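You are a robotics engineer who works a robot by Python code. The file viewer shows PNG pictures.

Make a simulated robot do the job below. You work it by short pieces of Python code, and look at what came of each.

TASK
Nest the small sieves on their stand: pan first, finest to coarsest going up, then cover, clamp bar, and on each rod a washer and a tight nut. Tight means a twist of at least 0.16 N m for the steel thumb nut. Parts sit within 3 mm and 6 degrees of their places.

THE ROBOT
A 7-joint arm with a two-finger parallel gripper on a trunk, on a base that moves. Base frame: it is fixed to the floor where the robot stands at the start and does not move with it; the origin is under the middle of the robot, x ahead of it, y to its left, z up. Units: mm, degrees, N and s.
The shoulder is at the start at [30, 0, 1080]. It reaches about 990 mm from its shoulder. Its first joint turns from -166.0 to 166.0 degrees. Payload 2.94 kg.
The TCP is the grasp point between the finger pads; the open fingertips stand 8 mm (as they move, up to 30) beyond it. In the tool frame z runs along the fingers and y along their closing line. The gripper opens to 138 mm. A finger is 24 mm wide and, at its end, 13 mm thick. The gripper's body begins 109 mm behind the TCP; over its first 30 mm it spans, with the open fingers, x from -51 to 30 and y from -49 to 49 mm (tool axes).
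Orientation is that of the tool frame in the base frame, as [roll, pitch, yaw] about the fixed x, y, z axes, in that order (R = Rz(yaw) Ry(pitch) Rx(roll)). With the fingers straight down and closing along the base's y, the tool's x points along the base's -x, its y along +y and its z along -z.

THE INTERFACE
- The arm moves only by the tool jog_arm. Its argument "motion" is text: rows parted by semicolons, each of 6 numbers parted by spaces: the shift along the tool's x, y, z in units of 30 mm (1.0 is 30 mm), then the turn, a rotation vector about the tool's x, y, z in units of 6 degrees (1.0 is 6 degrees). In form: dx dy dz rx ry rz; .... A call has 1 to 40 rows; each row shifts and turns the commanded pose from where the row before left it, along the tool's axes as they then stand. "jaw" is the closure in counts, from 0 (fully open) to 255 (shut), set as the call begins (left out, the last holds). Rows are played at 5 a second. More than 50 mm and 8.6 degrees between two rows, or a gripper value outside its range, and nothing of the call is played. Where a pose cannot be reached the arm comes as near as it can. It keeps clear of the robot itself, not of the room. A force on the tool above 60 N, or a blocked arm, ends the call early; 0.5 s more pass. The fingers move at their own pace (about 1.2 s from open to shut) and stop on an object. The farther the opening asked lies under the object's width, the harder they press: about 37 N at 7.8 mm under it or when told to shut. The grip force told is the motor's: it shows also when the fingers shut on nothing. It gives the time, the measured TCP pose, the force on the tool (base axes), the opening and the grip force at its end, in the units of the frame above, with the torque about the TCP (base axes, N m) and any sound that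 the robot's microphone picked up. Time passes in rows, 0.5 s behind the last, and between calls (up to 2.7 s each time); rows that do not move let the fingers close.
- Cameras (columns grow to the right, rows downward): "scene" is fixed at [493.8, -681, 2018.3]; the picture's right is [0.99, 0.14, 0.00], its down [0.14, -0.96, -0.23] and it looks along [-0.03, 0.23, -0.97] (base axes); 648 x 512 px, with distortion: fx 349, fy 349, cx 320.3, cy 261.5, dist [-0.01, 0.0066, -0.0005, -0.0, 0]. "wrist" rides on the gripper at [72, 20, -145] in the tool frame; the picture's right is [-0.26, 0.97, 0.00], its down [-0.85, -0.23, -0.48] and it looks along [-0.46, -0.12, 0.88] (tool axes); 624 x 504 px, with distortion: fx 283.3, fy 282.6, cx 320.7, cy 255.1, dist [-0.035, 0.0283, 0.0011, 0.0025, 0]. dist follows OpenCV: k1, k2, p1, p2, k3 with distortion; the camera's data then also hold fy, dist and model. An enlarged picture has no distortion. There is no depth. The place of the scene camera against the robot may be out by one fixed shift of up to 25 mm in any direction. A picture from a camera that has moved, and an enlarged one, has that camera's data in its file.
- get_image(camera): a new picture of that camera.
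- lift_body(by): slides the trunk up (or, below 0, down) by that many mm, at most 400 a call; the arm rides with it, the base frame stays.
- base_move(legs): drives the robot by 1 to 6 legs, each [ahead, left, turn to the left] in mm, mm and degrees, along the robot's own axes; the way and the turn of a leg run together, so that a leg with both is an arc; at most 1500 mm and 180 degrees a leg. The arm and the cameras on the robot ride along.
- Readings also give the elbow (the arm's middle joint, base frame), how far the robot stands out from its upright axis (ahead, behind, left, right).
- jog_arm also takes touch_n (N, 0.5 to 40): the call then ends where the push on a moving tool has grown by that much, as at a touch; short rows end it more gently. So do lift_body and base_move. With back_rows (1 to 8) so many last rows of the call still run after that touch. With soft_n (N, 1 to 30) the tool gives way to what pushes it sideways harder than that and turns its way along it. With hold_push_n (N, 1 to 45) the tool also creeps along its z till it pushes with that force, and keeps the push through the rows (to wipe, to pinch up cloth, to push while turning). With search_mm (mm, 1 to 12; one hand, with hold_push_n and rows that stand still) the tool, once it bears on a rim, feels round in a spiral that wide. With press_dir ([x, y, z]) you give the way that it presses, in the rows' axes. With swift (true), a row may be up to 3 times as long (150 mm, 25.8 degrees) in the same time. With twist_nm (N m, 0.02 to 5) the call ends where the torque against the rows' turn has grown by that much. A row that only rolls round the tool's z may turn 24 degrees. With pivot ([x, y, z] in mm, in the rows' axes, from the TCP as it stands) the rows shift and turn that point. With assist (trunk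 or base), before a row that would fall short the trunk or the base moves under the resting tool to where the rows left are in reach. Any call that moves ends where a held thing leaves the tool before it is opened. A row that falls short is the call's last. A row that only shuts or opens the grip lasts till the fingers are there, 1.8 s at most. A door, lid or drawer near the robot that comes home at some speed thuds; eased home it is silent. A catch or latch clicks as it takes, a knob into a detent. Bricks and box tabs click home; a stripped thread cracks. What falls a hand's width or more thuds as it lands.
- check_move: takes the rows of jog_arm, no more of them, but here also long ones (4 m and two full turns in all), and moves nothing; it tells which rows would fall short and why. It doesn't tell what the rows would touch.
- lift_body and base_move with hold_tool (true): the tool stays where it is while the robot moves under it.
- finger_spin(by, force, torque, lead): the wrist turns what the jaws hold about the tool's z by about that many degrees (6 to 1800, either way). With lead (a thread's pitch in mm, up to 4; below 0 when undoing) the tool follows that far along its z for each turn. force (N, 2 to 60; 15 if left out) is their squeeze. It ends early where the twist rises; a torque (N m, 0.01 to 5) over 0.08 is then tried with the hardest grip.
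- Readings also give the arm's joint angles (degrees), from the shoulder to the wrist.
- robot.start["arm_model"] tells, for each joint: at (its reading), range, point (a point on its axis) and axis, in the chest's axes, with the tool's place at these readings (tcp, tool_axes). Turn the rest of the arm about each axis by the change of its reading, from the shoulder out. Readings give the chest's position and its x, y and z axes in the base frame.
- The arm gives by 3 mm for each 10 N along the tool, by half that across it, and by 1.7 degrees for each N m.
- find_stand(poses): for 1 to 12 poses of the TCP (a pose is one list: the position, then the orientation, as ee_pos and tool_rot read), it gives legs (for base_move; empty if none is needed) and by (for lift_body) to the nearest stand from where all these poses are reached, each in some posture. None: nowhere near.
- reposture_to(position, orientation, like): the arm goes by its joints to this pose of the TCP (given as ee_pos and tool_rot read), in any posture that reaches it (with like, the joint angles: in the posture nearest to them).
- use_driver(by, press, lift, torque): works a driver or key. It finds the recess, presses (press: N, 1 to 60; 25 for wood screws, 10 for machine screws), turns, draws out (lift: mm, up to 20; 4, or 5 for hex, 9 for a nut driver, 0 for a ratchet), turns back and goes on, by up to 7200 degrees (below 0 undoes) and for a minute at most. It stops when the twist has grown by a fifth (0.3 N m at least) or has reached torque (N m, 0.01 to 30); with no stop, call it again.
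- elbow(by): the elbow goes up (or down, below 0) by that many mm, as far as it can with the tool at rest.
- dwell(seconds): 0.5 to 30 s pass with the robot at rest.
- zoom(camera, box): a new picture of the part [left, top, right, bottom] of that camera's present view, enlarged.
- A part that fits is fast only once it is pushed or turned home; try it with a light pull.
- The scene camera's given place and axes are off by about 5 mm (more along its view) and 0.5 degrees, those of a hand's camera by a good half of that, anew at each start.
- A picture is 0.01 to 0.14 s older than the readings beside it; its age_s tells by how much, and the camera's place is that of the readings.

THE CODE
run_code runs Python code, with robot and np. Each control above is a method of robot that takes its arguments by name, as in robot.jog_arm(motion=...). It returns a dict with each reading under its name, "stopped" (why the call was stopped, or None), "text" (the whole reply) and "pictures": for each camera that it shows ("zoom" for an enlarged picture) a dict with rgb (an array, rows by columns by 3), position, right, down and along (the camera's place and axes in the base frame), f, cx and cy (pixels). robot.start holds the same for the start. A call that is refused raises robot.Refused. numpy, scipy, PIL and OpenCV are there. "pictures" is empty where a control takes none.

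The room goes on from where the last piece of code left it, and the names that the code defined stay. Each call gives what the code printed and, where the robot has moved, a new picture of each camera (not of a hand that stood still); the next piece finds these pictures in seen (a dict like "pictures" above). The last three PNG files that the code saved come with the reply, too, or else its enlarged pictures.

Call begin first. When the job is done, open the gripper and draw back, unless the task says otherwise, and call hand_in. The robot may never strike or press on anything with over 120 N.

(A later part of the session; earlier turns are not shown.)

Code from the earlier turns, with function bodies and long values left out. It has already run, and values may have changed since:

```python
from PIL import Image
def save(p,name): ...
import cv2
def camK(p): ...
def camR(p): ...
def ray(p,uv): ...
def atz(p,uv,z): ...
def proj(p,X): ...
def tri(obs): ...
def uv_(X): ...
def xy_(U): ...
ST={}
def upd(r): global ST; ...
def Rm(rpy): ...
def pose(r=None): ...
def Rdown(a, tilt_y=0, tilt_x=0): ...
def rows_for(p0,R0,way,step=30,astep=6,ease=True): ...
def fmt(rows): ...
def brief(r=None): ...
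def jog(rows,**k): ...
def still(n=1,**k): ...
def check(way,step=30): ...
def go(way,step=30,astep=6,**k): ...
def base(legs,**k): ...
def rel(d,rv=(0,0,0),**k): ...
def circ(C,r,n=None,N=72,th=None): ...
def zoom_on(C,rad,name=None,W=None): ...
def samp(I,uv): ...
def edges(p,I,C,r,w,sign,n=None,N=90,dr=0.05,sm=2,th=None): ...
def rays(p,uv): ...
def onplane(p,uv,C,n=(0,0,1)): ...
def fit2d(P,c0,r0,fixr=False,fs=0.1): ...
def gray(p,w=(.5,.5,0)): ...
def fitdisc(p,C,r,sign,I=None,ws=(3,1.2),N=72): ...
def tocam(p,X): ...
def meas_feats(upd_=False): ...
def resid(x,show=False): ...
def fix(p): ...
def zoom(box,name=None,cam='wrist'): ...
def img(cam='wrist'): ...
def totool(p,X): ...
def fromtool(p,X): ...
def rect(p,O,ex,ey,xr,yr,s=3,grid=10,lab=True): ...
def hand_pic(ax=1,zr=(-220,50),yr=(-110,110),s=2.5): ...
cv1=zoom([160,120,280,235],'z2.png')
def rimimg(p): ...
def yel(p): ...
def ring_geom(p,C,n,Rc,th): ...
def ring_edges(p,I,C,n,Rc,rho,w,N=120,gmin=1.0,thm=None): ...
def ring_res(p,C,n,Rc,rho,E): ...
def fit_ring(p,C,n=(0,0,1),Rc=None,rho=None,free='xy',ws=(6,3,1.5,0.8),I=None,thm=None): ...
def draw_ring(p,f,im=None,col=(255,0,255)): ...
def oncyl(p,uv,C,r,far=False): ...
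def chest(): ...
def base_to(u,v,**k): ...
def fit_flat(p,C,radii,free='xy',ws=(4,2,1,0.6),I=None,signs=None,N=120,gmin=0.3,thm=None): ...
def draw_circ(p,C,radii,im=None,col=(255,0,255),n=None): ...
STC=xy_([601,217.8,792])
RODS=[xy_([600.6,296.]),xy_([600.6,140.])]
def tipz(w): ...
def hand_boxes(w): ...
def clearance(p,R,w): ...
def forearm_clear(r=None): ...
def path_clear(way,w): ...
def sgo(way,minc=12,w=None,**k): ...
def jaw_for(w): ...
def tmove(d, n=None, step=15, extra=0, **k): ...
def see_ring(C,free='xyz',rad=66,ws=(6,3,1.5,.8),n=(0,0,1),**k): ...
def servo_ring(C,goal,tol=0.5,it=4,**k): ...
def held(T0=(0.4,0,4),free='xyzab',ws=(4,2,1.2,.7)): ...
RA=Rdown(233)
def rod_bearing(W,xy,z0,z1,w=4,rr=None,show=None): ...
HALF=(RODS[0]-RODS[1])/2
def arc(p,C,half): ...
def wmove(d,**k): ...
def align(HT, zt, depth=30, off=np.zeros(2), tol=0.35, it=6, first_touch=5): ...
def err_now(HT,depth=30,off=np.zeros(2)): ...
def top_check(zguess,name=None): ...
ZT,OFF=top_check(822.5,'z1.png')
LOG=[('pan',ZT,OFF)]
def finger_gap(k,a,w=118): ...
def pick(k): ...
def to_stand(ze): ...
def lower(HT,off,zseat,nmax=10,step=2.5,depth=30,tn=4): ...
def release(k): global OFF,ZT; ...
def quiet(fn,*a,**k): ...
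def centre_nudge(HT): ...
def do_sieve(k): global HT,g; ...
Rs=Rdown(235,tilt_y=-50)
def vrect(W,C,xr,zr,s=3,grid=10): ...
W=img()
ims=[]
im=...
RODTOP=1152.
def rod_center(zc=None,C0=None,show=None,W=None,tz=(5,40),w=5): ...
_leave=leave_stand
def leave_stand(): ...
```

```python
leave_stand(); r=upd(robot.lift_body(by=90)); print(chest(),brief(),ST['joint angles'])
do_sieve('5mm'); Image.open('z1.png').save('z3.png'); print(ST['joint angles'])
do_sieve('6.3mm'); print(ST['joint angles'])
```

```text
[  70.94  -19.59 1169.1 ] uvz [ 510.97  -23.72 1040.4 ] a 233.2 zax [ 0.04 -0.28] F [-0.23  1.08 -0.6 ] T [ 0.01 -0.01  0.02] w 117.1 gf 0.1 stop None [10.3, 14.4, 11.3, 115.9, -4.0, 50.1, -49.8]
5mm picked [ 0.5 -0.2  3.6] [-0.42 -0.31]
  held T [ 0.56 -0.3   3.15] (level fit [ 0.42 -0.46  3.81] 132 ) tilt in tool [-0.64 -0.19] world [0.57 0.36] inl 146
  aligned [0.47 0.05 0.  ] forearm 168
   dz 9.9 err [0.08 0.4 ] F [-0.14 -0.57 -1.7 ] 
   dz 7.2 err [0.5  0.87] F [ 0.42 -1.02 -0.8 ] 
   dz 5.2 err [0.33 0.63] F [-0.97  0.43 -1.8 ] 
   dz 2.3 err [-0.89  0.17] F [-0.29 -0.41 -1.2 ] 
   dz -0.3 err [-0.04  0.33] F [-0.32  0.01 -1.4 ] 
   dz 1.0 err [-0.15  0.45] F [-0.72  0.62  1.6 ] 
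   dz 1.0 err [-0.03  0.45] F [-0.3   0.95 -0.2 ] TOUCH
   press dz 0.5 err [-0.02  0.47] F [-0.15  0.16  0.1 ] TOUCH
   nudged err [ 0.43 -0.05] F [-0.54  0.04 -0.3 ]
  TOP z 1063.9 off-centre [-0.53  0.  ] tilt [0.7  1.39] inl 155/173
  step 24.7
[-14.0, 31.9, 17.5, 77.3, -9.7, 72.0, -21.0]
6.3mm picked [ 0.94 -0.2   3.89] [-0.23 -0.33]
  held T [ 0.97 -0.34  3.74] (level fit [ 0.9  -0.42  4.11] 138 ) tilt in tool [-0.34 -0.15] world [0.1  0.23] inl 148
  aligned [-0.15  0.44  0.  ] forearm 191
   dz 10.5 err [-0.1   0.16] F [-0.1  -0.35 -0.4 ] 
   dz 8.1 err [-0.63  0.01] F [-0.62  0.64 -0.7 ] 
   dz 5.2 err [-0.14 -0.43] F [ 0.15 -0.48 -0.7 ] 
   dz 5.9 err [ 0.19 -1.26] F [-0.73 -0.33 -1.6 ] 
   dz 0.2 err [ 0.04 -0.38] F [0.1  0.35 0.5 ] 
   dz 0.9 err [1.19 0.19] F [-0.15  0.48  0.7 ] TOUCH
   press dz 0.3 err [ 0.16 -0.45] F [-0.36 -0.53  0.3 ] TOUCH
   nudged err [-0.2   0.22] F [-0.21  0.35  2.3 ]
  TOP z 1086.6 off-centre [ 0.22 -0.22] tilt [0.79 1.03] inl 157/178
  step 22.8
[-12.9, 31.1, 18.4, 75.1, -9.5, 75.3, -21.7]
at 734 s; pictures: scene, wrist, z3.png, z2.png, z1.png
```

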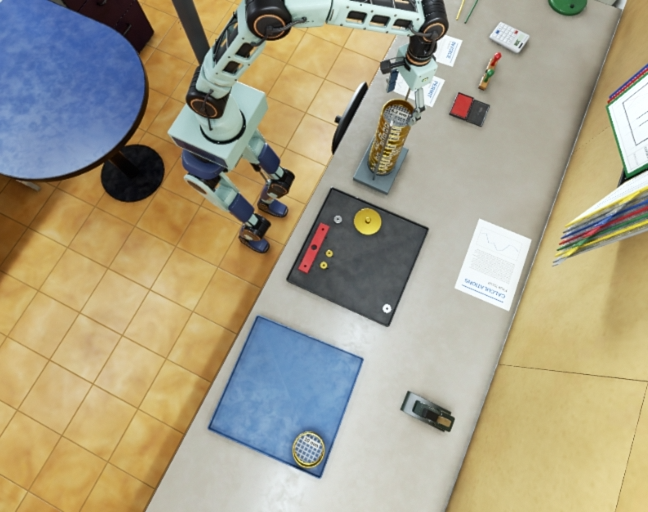

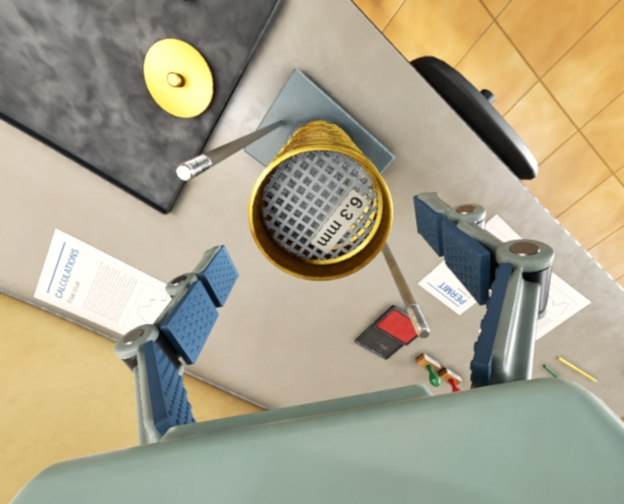

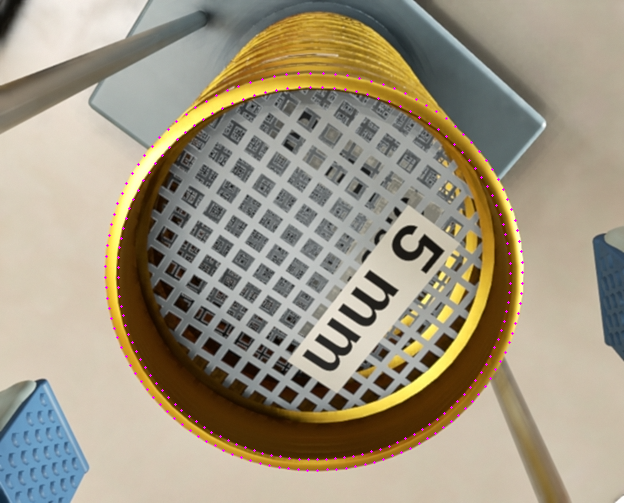

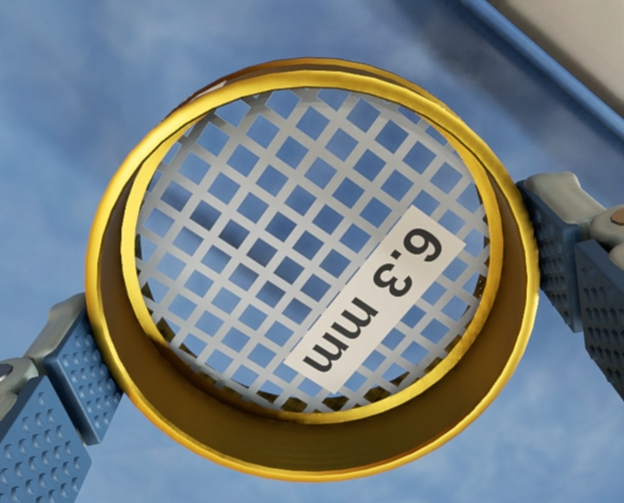

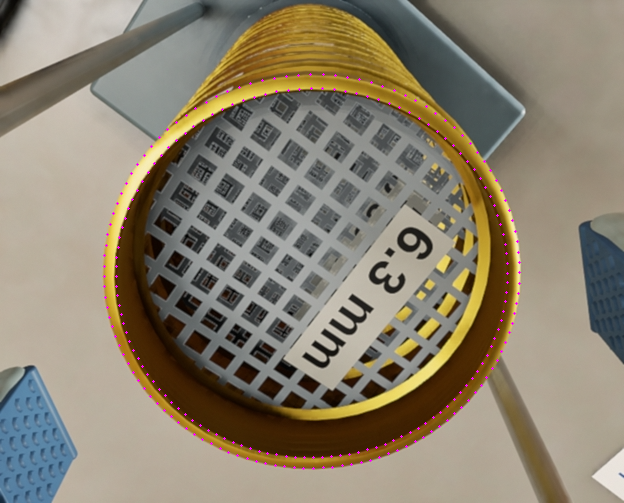

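```python
do_sieve('10mm'); print(ST['joint angles'])
for k,z,o in LOG: print(k,'%.1f'%z,uv_(o))
```

```text
10mm picked [ 0.59 -0.17  4.85] [-0.31 -1.04]
  held T [ 0.67 -0.25  4.51] (level fit [ 0.58 -0.39  5.05] 140 ) tilt in tool [-0.6 -0.1] world [0.38 0.5 ] inl 153
  aligned [ 0.35 -0.28  0.  ] forearm 217
   dz 11.4 err [-0.23  0.25] F [-0.61 -0.4  -2.  ] 
   dz 9.3 err [-0.38 -0.48] F [-0.13 -0.25 -2.  ] 
   dz 7.4 err [0.69 0.07] F [ 0.35  0.21 -0.9 ] 
   dz 5.4 err [0.46 0.04] F [-0.29 -0.09 -1.4 ] 
   dz 0.3 err [-0.66 -0.4 ] F [-0.53 -1.   -1.4 ] 
   dz 1.3 err [ 0.15 -0.2 ] F [-0.59  0.55 -0.4 ] 
   dz 1.2 err [ 0.15 -0.23] F [-0.09  0.29  0.4 ] TOUCH
   press dz 0.6 err [0.05 0.32] F [0.01 0.32 0.7 ] TOUCH
   nudged err [-0.01  0.38] F [0.01 0.32 0.7 ]
  TOP z 1111.0 off-centre [ 0.01 -0.44] tilt [0.79 0.72] inl 158/188
  step 24.4
[-15.5, 32.5, 19.5, 68.5, -10.5, 80.7, -18.5]
pan 823.1 [-0.51  0.43]
63um 848.0 [-0.84  0.11]
150um 870.8 [-1.44 -0.09]
212um 895.1 [-1.18 -0.22]
300um 919.3 [0.2 0.4]
425um 942.4 [-0.33  0.31]
600um 966.5 [-0.53  0.08]
1.18mm 991.0 [-0.    0.19]
2mm 1014.4 [0.01 0.29]
3.35mm 1039.1 [-0.   -0.33]
5mm 1063.9 [-0.53  0.  ]
6.3mm 1086.6 [ 0.22 -0.22]
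10mm 1111.0 [ 0.01 -0.44]
at 794 s; pictures: scene, wrist, z2.png, z1.png
```

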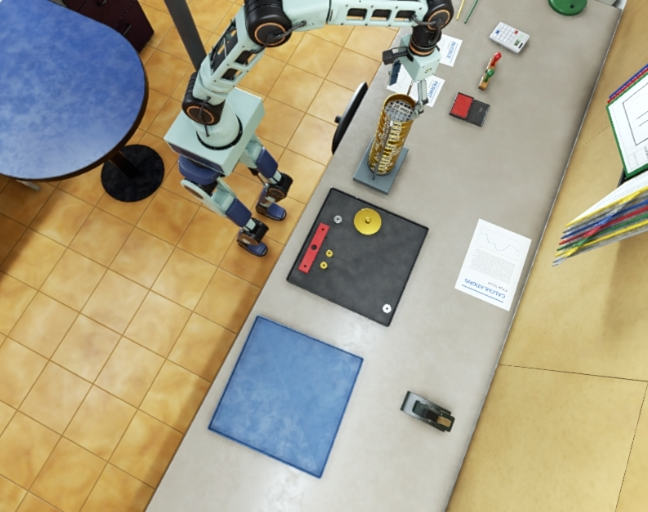

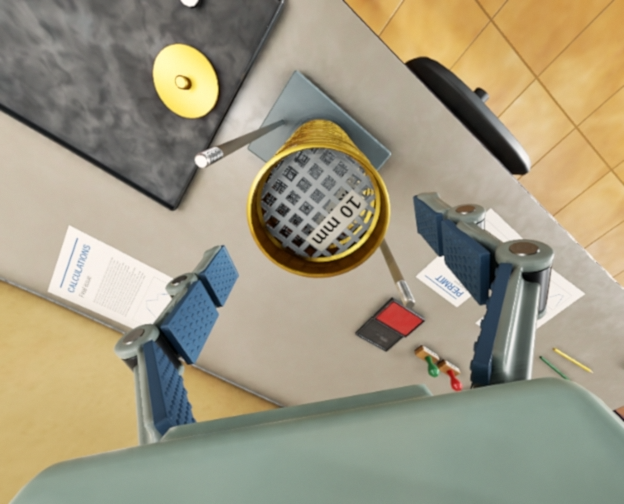

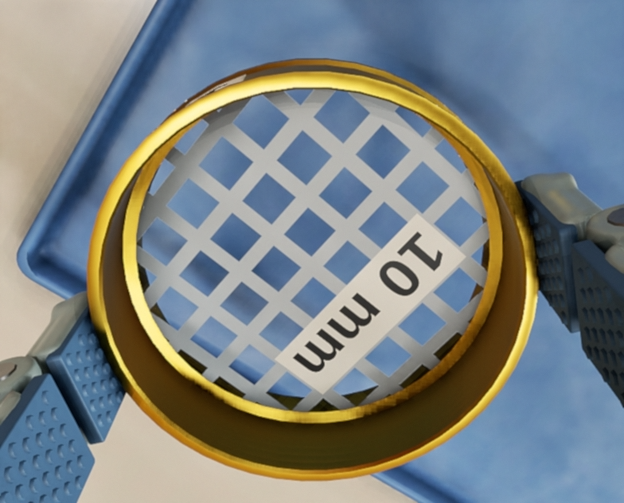

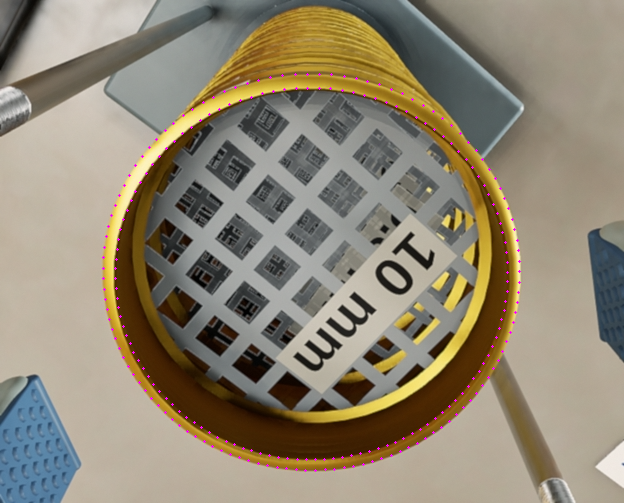

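```python
def obstacle_pts():
    zs=np.arange(783,RODTOP+1,4.); P=[np.c_[np.tile(r,(len(zs),1)),zs] for r in RODS]
    for z in np.arange(790,1110,20).tolist()+[1109]: P.append(circ([*STC[:2],z],48,N=24))
    return np.concatenate(P)
OBS=obstacle_pts()
def clearance(p,R,w):
    T=(OBS-p)@R; d=1e9
    for b in hand_boxes(w):
        b=np.array(b,float); e=np.maximum(np.maximum(b[:,0]-T,T-b[:,1]),0); d=min(d,np.linalg.norm(e,axis=1).min()-4)
    return d
leave_stand()
Cc=atz(cv1,(305,258),766); print(uv_(Cc))
CV=[]
for (u,vv,z,a) in [(590,-40,860,180),(655,-90,860,260),(665,-20,870,150)]:
    sgo([(xy_([u,vv,z]),Rdown(a))],step=30,astep=8,jaw=0); still(2); CV.append(zoom_on(Cc+[0,0,4],66)); print(brief())
Image.fromarray(np.hstack([p['rgb'] for p in CV])).save('z1.png')
for z in (762,766,770):
    for p in CV:
        fs=[fit_flat(p,[Cc[0]+du,Cc[1]+dv,z],[51.5],free='xyR',signs=[-1],I=yel(p),ws=(5,3,1.5,.6)) for du in (-4,0,4) for dv in (-4,0,4)]; f=max(fs,key=lambda f:f['inl']); print(z,uv_(f['C']),f['r'],f['inl'])
```

```text
[648.22 -23.99 766.  ]
uvz [589.87 -40.31 859.4 ] a 179.7 zax [ 0.1 -0.4] F [-0.12 -0.31 -0.25] T [-0.01  0.01 -0.03] w 137.6 gf 0.1 stop None
uvz [655.06 -89.55 859.1 ] a 260.1 zax [-0.08  0.12] F [ 0.18 -0.14 -0.01] T [0.   0.03 0.  ] w 137.6 gf 0.2 stop None
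uvz [664.84 -19.37 871.7 ] a 150.2 zax [0.06 0.31] F [-0.16  0.48  0.04] T [ 0.   -0.01  0.03] w 137.6 gf 0.0 stop None
762 [652.61 -19.22 762.  ] [52.63] 124
762 [651.26 -18.05 762.  ] [52.76] 123
762 [650.62 -20.89 762.  ] [52.63] 124
766 [650.39 -19.24 766.  ] [51.76] 124
766 [650.8  -20.38 766.  ] [51.88] 123
766 [650.01 -20.05 766.  ] [51.79] 124
770 [648.17 -19.24 770.  ] [50.89] 124
770 [650.34 -22.71 770.  ] [51.01] 124
770 [649.4  -19.21 770.  ] [50.96] 124
at 809 s; pictures: scene, wrist, z1.png
```

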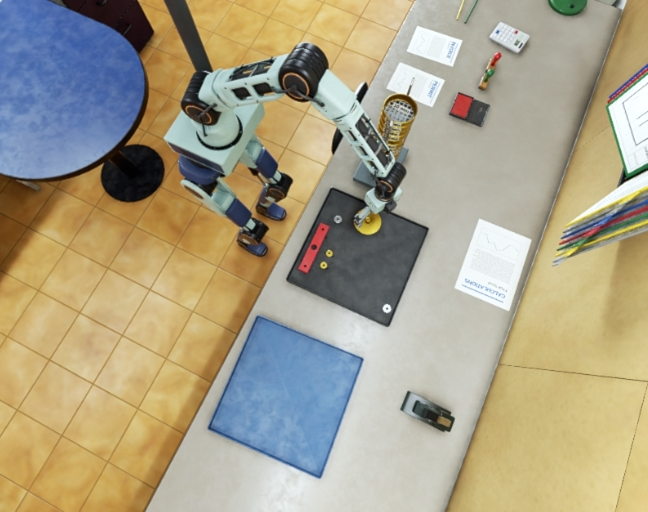

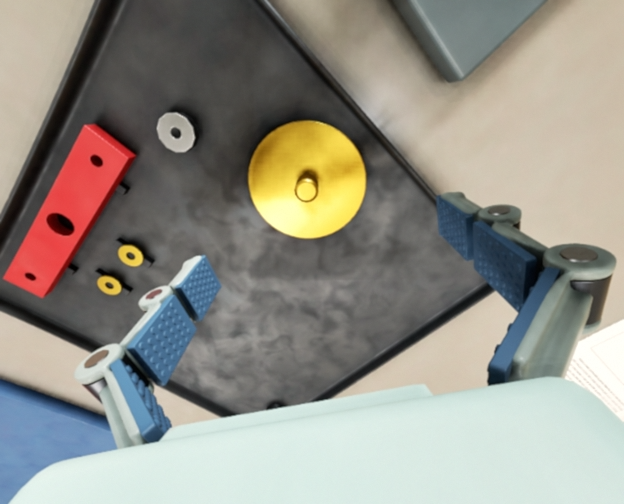

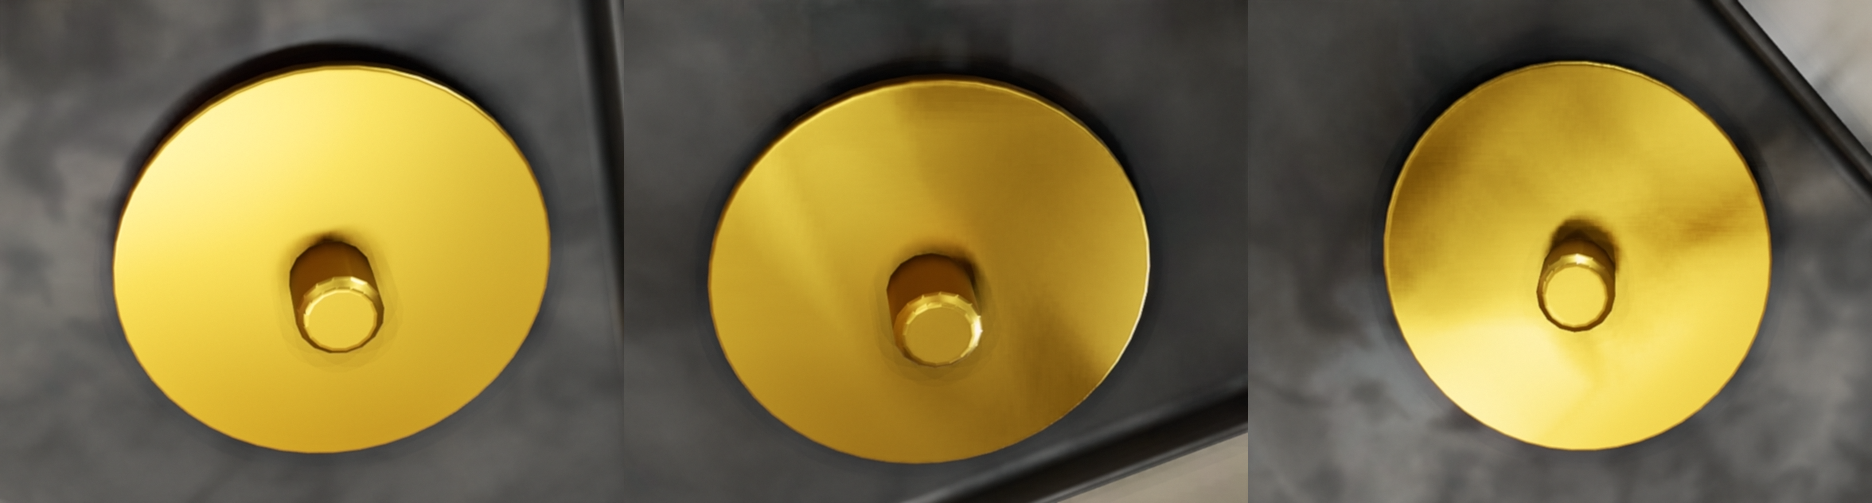

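```python
Cc=xy_([650.4,-19.9,766]); RCOV=51.8
X,e=tri([(CV[0],(339,319)),(CV[1],(939-624,335)),(CV[2],(1575-1248,297))]); print('knob top',uv_(X),e)
print('knob r',np.linalg.norm(atz(CV[0],(297,316),X[2]-2)-atz(CV[0],(384,313),X[2]-2))/2)
def see_disc(C,R=RCOV,free='xyz',sign=-1,ws=(5,3,1.5,.6),rad=None,I=yel,thm=None):
    p=zoom_on(C,rad or R+12); f=fit_flat(p,C,[R],free=free,signs=[sign],I=I(p),ws=ws,thm=thm); f['p']=p; f['T']=totool(p,f['C']); return f
def servo(see,C,goal,tol=0.6,it=4,minl=70,**k):
    for i in range(it):
        f=see(C); C=f['C']; e=f['T']-goal
        print('  in tool',f['T'],'inl',f['inl'],'uv',uv_(C)); assert f['inl']>minl,'poor fit'
        if np.linalg.norm(e[:2])<tol and abs(e[2])<1.2: break
        if i<it-1:
            if abs(e[2])<1.0: e[2]=0
            r=tmove(e*(1 if np.linalg.norm(e)>3 else 0.8),extra=1,**k); assert not r['stopped'],r['stopped']
    return f
sgo([(np.r_[Cc[:2],850],RA)],step=30,astep=8,jaw=jaw_for(38)); still(3); print(brief())
f=servo(see_disc,Cc,np.array([0.4,-0.2,62]),tol=1,minl=60)
Image.fromarray(draw_circ(f['p'],f['C'],f['r'])).save('z1.png')
```

```text
knob top [650.47 -19.99 786.1 ] [0.46, 0.27, 0.42]
knob r 9.724266742191745
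uvz [651.19 -21.63 847.8 ] a 233.0 zax [-0.18 -0.24] F [-0.01  0.13 -0.09] T [-0.02  0.    0.  ] w 38.4 gf 0.0 stop None
  in tool [-1.39  0.97 83.11] inl 96 uv [650.88 -19.38 766.69]
  in tool [-0.22  0.56 61.38] inl 97 uv [649.37 -20.78 766.08]
at 813 s; pictures: scene, wrist, z1.png
```

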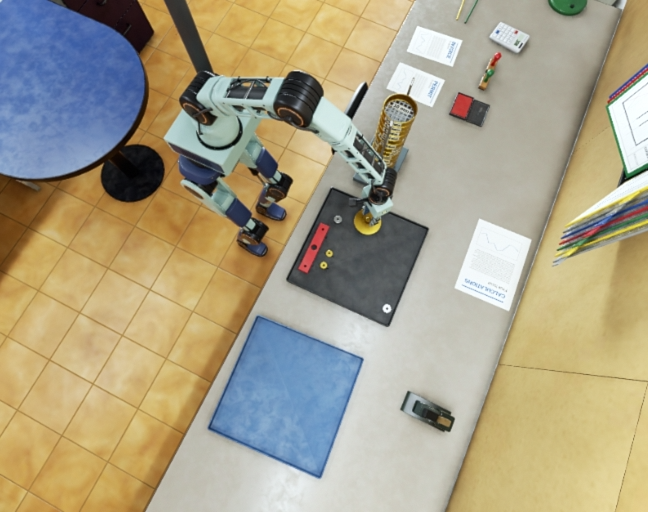

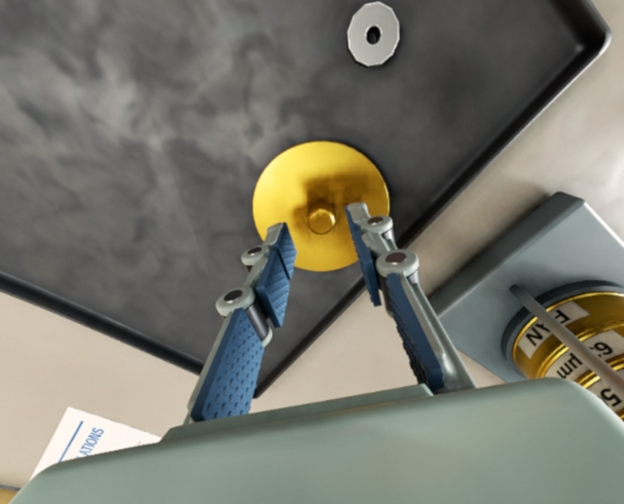

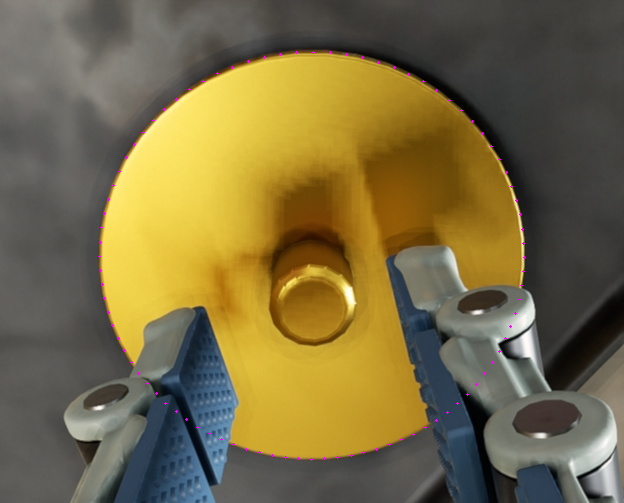

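```python
f=servo(see_disc,f['C'],np.array([0.4,-0.2,36]),tol=0.7,minl=60,touch_n=4)
r=tmove([0,0,10],n=14,touch_n=2.5); print(brief()); f=see_disc(f['C']); print('touch: disc in tool',f['T'],f['inl'])
TIP38=f['T'][2]
f=servo(see_disc,f['C'],np.array([0.4,-0.2,TIP38+2.5]),tol=0.6,minl=60)
for j in (jaw_for(24),jaw_for(17),jaw_for(9)):
    r=still(3,jaw=j); print(j,brief())
r=tmove([0,0,-25],step=8,extra=3); print(brief())
def held_disc(T0,R=RCOV):
    W=img(); f=see_disc(fromtool(W,T0),R,ws=(3,1.5,.6)); print('  held',f['T'],f['inl'],'%.3f'%f['med']); return f
f=held_disc([0.4,-0.2,TIP38+2.5]); Image.fromarray(draw_circ(f['p'],f['C'],f['r'])).save('z1.png')
```

```text
in tool [-0.21  0.55 61.36] inl 97 uv [649.38 -20.79 766.1 ]
  in tool [ 0.58 -1.11 35.88] inl 97 uv [649.84 -20.85 766.45]
  in tool [ 0.12 -0.23 36.11] inl 95 uv [649.99 -20.16 766.68]
uvz [650.52 -18.8  795.4 ] a 233.0 zax [-0.18 -0.24] F [-0.19  1.62  1.  ] T [ 0.01  0.   -0.01] w 38.4 gf 0.1 stop stopped in row 13: the force on the tool changed by as much as was asked; the commanded pose now lies on the row's line, as far along as the tool got
touch: disc in tool [ 0.71 -0.08 29.81] 97
  in tool [ 0.74 -0.08 29.8 ] inl 96 uv [650.3  -19.65 765.47]
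  in tool [ 0.61 -0.03 31.05] inl 94 uv [649.96 -20.11 765.65]
  in tool [ 0.59  0.   32.09] inl 96 uv [649.05 -19.76 765.7 ]
210 uvz [651.18 -19.23 798.3 ] a 233.0 zax [-0.18 -0.24] F [-0.28  0.29 -0.01] T [-0.02 -0.02  0.  ] w 24.4 gf 0.3 stop None
223 uvz [651.21 -19.32 798.3 ] a 233.0 zax [-0.18 -0.24] F [-0.02  0.14 -0.03] T [-0.04 -0.02  0.  ] w 20.2 gf 10.3 stop None
238 uvz [651.21 -19.32 798.2 ] a 233.0 zax [-0.18 -0.24] F [ 0.02 -0.08  0.17] T [-0.02  0.02 -0.02] w 20.2 gf 36.1 stop None
uvz [650.57 -17.95 820.8 ] a 233.0 zax [-0.18 -0.24] F [ 0.02  0.24 -1.32] T [ 0.01  0.   -0.02] w 20.2 gf 36.4 stop None
  held [ 0.51 -0.27 32.02] 98 0.047
at 824 s; pictures: scene, wrist, z1.png
```

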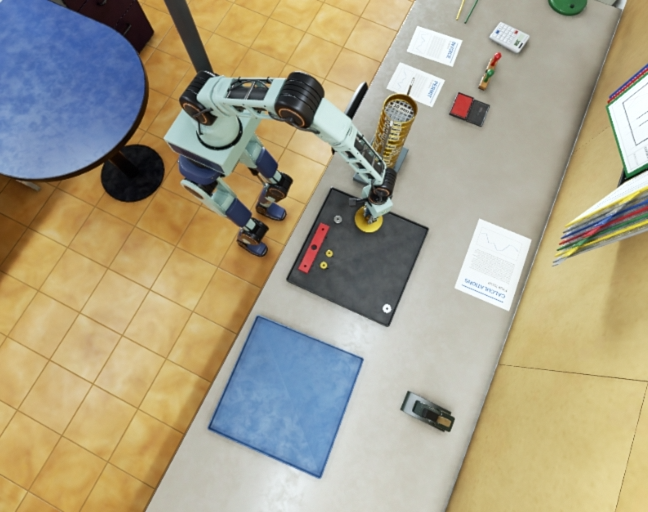

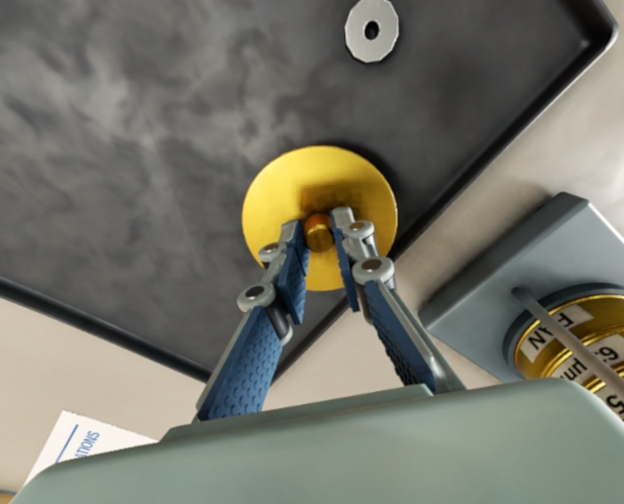

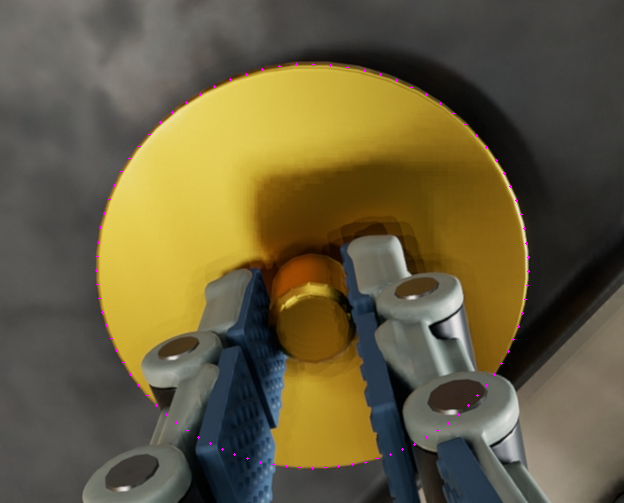

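```python
HT=f['T'].copy(); R180=Rdown(180)
sgo([(xy_([640,-30,900]),RA),(xy_([540,-20,1100]),R180),(xy_([500,120,1215]),R180),(xy_([560,218,1215]),R180),(xy_([601,218,1205]),R180)],step=30,astep=8); still(2); print(brief(),ST['joint angles'])
f=held_disc(HT); sh=[]
C,W,info=rod_center(show=sh); print(uv_(C),info); Image.fromarray(np.hstack(sh)).save('z1.png')
```

```text
uvz [ 602.09  217.38 1204.3 ] a 180.1 zax [0.3 0. ] F [ 0.2  -0.06 -1.6 ] T [-0.    0.04  0.  ] w 20.2 gf 36.2 stop None [-21.5, 31.3, 9.7, 61.9, -5.1, 87.0, 30.3]
  held [ 0.54 -0.35 32.09] 75 0.147
[600.96 216.98] [3.9  7.91 3.98 5.07]
at 830 s; pictures: scene, wrist, z1.png
```

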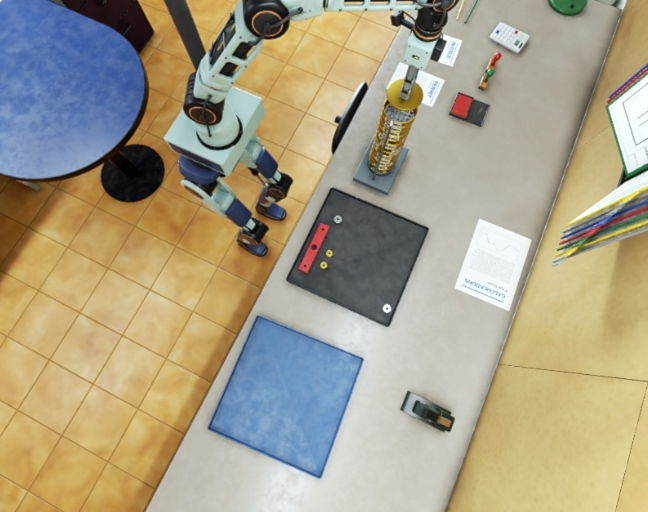

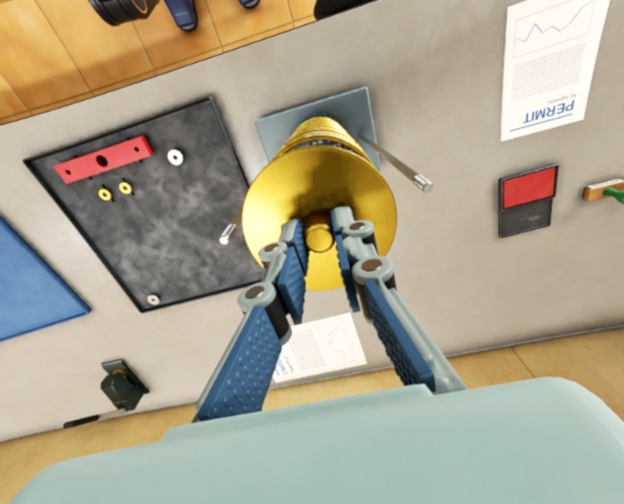

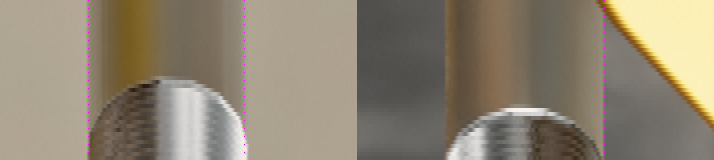

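```python
align(HT,1162,depth=40,tol=0.5,off=OFF*0.3)
dz,t=lower(HT,OFF*0.3,1147.5,depth=40); print(dz,t,brief())
f=held_disc(HT)
```

```text
align err [ -0.27   1.29 -41.57] rods [600.96 216.98] [3.9  8.41 3.98 5.24]
  align err [ 0.96 -0.49 -2.87] rods [599.9  218.94] [3.83 6.95 4.   6.55]
  align err [ 0.84 -0.47 -0.23] rods [601.76 217.29] [3.83 6.7  3.95 5.45]
  align err [-0.96 -0.2   0.48] rods [600.59 217.59] [3.85 7.26 3.95 7.02]
  align err [-0.24  0.21 -0.91] rods [599.81 218.9 ] [3.85 7.28 4.   6.41]
   dz 11.3 err [0.43 0.59] F [ 0.42  0.66 -1.7 ] 
   dz 10.0 err [ 0.51 -0.12] F [-1.06 -0.64 -1.4 ] 
   dz 8.0 err [ 0.05 -0.28] F [ 0.81  0.77 -1.3 ] 
   dz 5.4 err [-0.63 -0.48] F [-0.25  0.13 -1.6 ] 
   dz 4.1 err [-0.66  0.33] F [-0.7   1.25 -0.4 ] 
   dz 1.8 err [-0.1   0.82] F [-0.11 -0.66 -1.2 ] 
   dz -0.8 err [-0.42  0.74] F [0.19 0.06 0.7 ] 
   dz -0.8 err [-0.31  0.54] F [-0.62  0.64  0.3 ] TOUCH
   press dz -0.4 err [-0.21  0.53] F [-0.24  0.45  0.5 ] TOUCH
-0.4429232194092947 True uvz [ 601.15  217.4  1147.5 ] a 180.1 zax [0.3 0. ] F [-0.24  0.45  0.5 ] T [-0.01 -0.04  0.01] w 20.2 gf 36.0 stop stopped in row 6: the force on the tool changed by as much as was asked; the commanded pose now lies on the row's line, as far along as the tool got
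  held [ 0.31 -0.65 32.95] 71 0.099
at 844 s; pictures: scene, wrist, 1870_zoom.png, 1871_zoom.png, 1874_zoom.png
```

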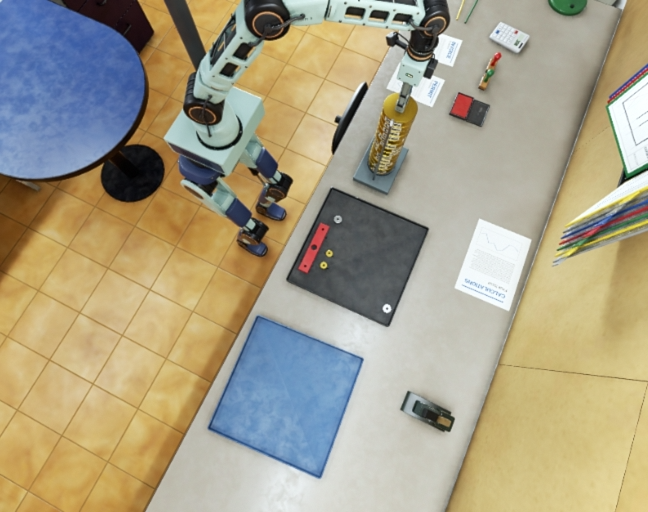

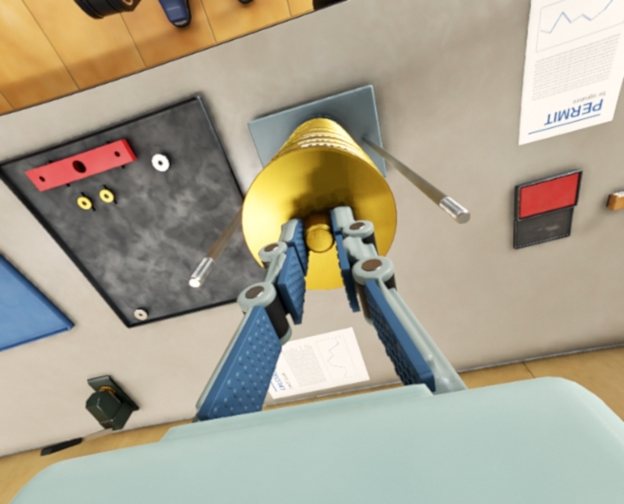

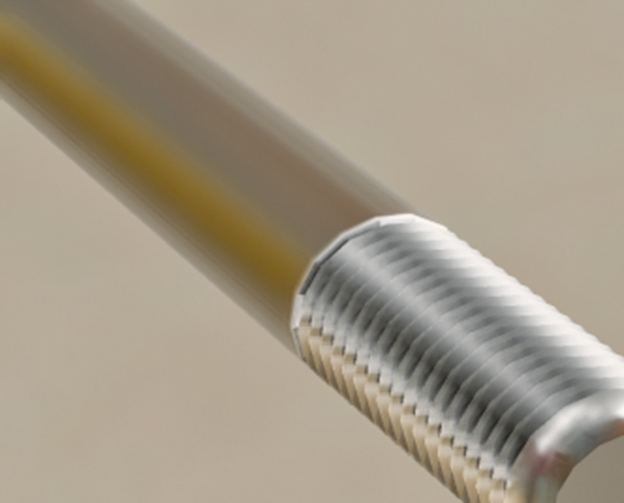

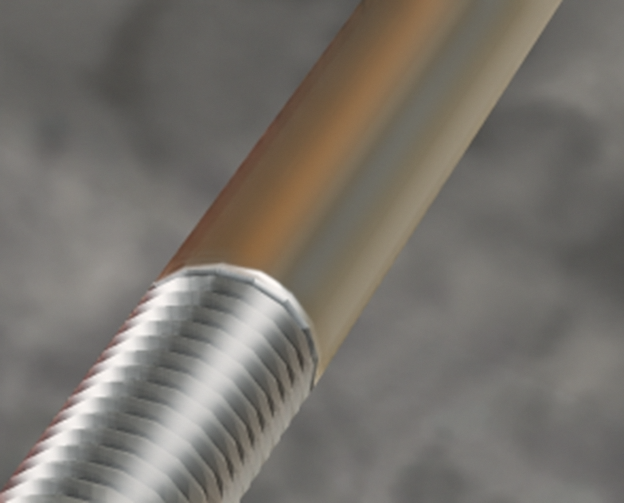

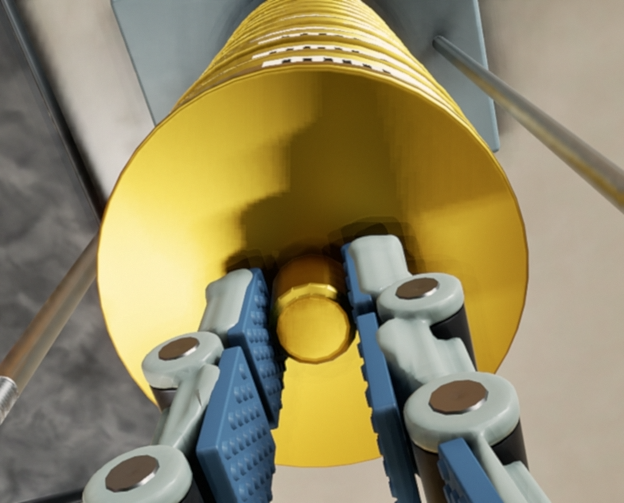

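```python
e=err_now(HT,40); r=wmove([*e[:2]*0.8,0],n=2,touch_n=3); print(uv_(err_now(HT,40)))
r=still(4,jaw=jaw_for(40)); r=wmove([0,0,55],step=8,extra=2,touch_n=6); print(brief())
TV=[]
def tops_view():
    W=img(); out=[]
    for X in [np.r_[RODS[0],1151.6],np.r_[RODS[1],1151.6],np.r_[STC[:2],1135.5]]:
        out.append(zoom_on(X,14,W=W))
    return out
for (u,vv,z,a) in [(601,218,1200,180),(601,218,1205,270),(601,218,1205,90)]:
    sgo([(xy_([u,vv,z]),Rdown(a))],step=30,astep=8); still(2); TV.append(tops_view()); print(brief())
    if a==270: save(img(),'z2.png')
Image.fromarray(np.vstack([np.hstack([cv2.resize(p['rgb'],(416,336),interpolation=cv2.INTER_AREA) for p in t]) for t in TV])).save('z1.png')
```

```text
[   0.13    0.23 1147.04]
uvz [ 601.55  218.47 1203.  ] a 180.1 zax [0.3 0. ] F [0.08 0.13 0.08] T [ 0.    0.05 -0.01] w 40.1 gf 0.0 stop None
uvz [ 599.65  218.51 1200.6 ] a 179.5 zax [-0.3 -0.2] F [-0.31  0.06  0.09] T [ 0.03  0.01 -0.01] w 40.1 gf 0.1 stop None
uvz [ 601.04  217.05 1204.1 ] a 270.2 zax [-0.   0.2] F [ 0.16 -0.19  0.16] T [ 0.   -0.01  0.01] w 40.1 gf 0.1 stop None
Traceback (most recent call last):
  File "code53", line 11, in <module>
    sgo([(xy_([u,vv,z]),Rdown(a))],step=30,astep=8); still(2); TV.append(tops_view()); print(brief())
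    ~~~^^^^^^^^^^^^^^^^^^^^^^^^^^^^^^^^^^^^^^^^^^^^
  File "code25", line 29, in sgo
    t=check(way); assert t.startswith('every row'),t
                         ~~~~~~~~~~~~^^^^^^^^^^^^^
AssertionError: would fall short: row 1 (row 1: joint 6, 7 at its end (1 is at the shoulder); short by 3.0 mm and 35.0 degrees; another posture of the arm reaches the last pose; with assist the robot looks for a place from which the rows are in reach)
at 853 s; pictures: scene, wrist, z2.png
```

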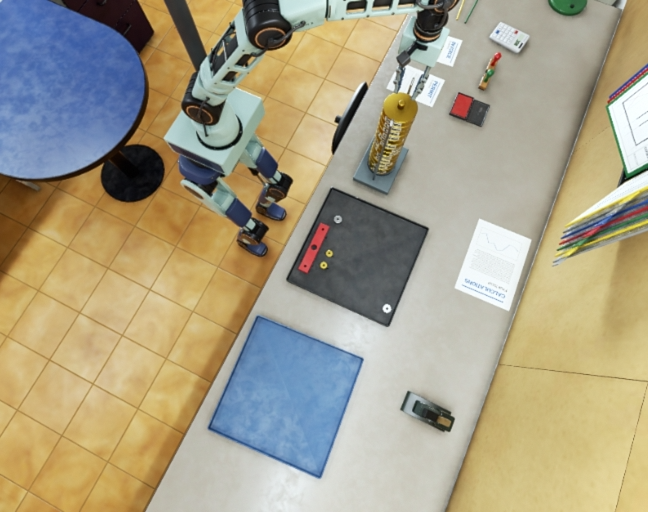

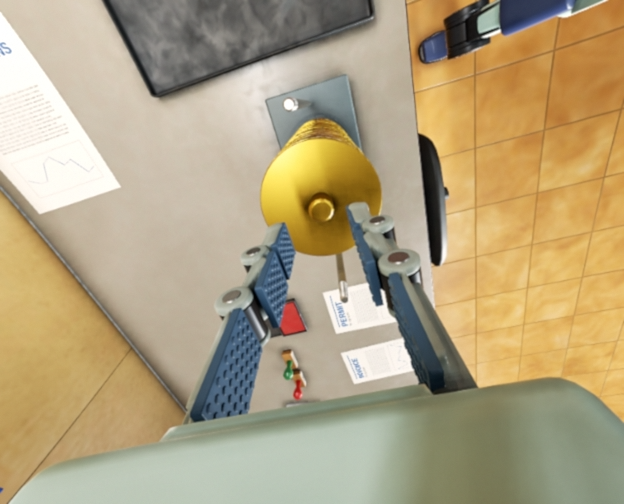

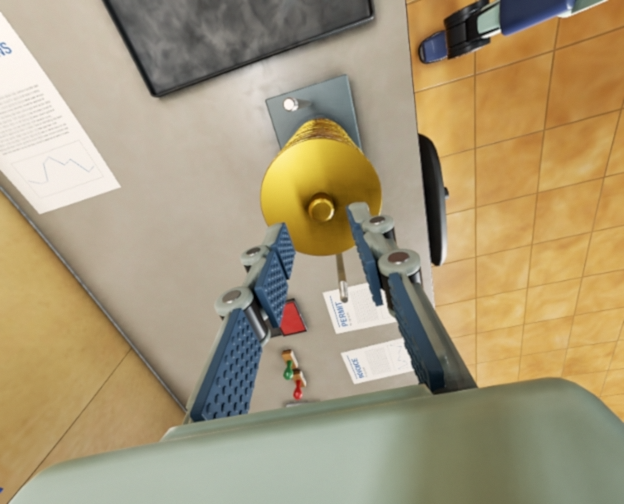

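```python
tiles=[]
for t in TV:
    row=[];Cs=[]
    for p,(X,r0) in zip(t,[(np.r_[RODS[0],1151.6],3.0),(np.r_[RODS[1],1151.6],3.0),(np.r_[STC[:2],1135.5],7.5)]):
        fs=[fit_flat(p,X+[du,dv,0],[r0],free='xyR',ws=(1,.6,.4),N=72) for du in (-1.5,-.75,0,.75,1.5) for dv in (-1.5,-.75,0,.75,1.5)]
        fs=[f for f in fs if abs(f['r'][0]-r0)<0.7]; f=min(fs,key=lambda f:f['med']); print(uv_(f['C']),f['r'],f['inl'],'%.3f'%f['med']); Cs.append(uv_(f['C']))
        row.append(cv2.resize(draw_circ(p,f['C'],f['r']),(416,336),interpolation=cv2.INTER_AREA))
    d=Cs[0]-Cs[1]; print(' spacing %.2f az %.2f knob off'%(np.linalg.norm(d),np.degrees(np.arctan2(d[1],d[0]))),Cs[2]-(Cs[0]+Cs[1])/2)
    tiles.append(np.hstack(row))
Image.fromarray(np.vstack(tiles)).save('z1.png')
```

```text
[ 601.29  295.08 1151.6 ] [3.36] 56 0.047
[ 601.4   140.17 1151.6 ] [2.99] 76 0.001
[ 601.5   218.24 1135.5 ] [7.29] 76 0.039
 spacing 154.91 az 90.04 knob off [  0.15   0.61 -16.1 ]
[ 602.25  296.   1151.6 ] [2.95] 74 0.012
[ 601.7   140.19 1151.6 ] [2.97] 76 0.005
[ 601.95  217.44 1135.5 ] [7.74] 74 0.049
 spacing 155.81 az 89.80 knob off [ -0.02  -0.65 -16.1 ]
at 853 s; pictures: z1.png
```

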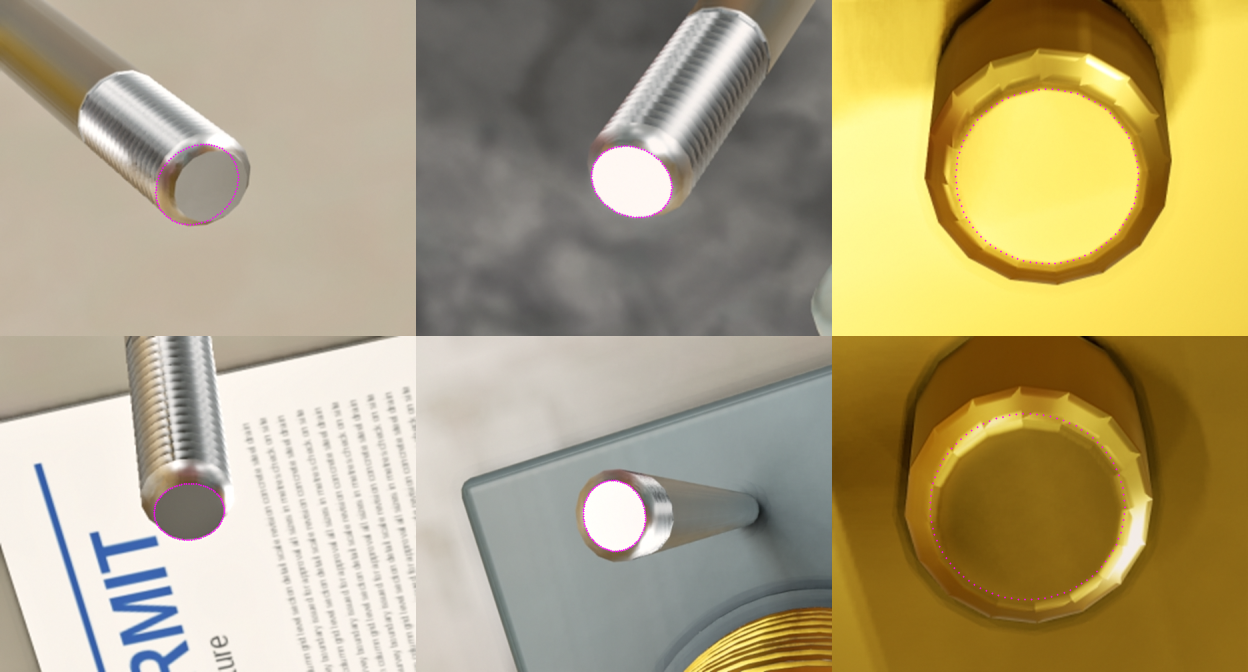

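```python
R270=Rdown(270)
sgo([(xy_([500,120,1215]),Rdown(240)),(xy_([520,-60,1100]),Rdown(220)),(xy_([540,-180,900]),Rdown(180))],step=30,astep=8,jaw=0); 
Cb=xy_([512.7,-203.8,775])
sgo([(xy_([480,-204,850]),Rdown(180))],step=30); still(2); print(brief(),ST['joint angles'])
p=zoom_on(Cb,100,'z1.png'); BV=p
ex=xy_([np.cos(np.radians(91)),np.sin(np.radians(91)),0]); ey=np.cross([0,0,-1],ex)
Image.fromarray(rect(p,Cb,ex,ey,(-100,100),(-40,40),s=5,grid=5)).save('z2.png')
```

```text
uvz [ 479.79 -204.05  848.5 ] a 179.8 zax [ 0.1 -0.1] F [ 0.05 -0.11 -0.16] T [-0.01  0.01  0.06] w 137.6 gf 0.1 stop None [22.1, 38.3, -1.3, 119.5, 2.3, 22.1, -24.7]
at 860 s; pictures: scene, wrist, z1.png, z2.png
```

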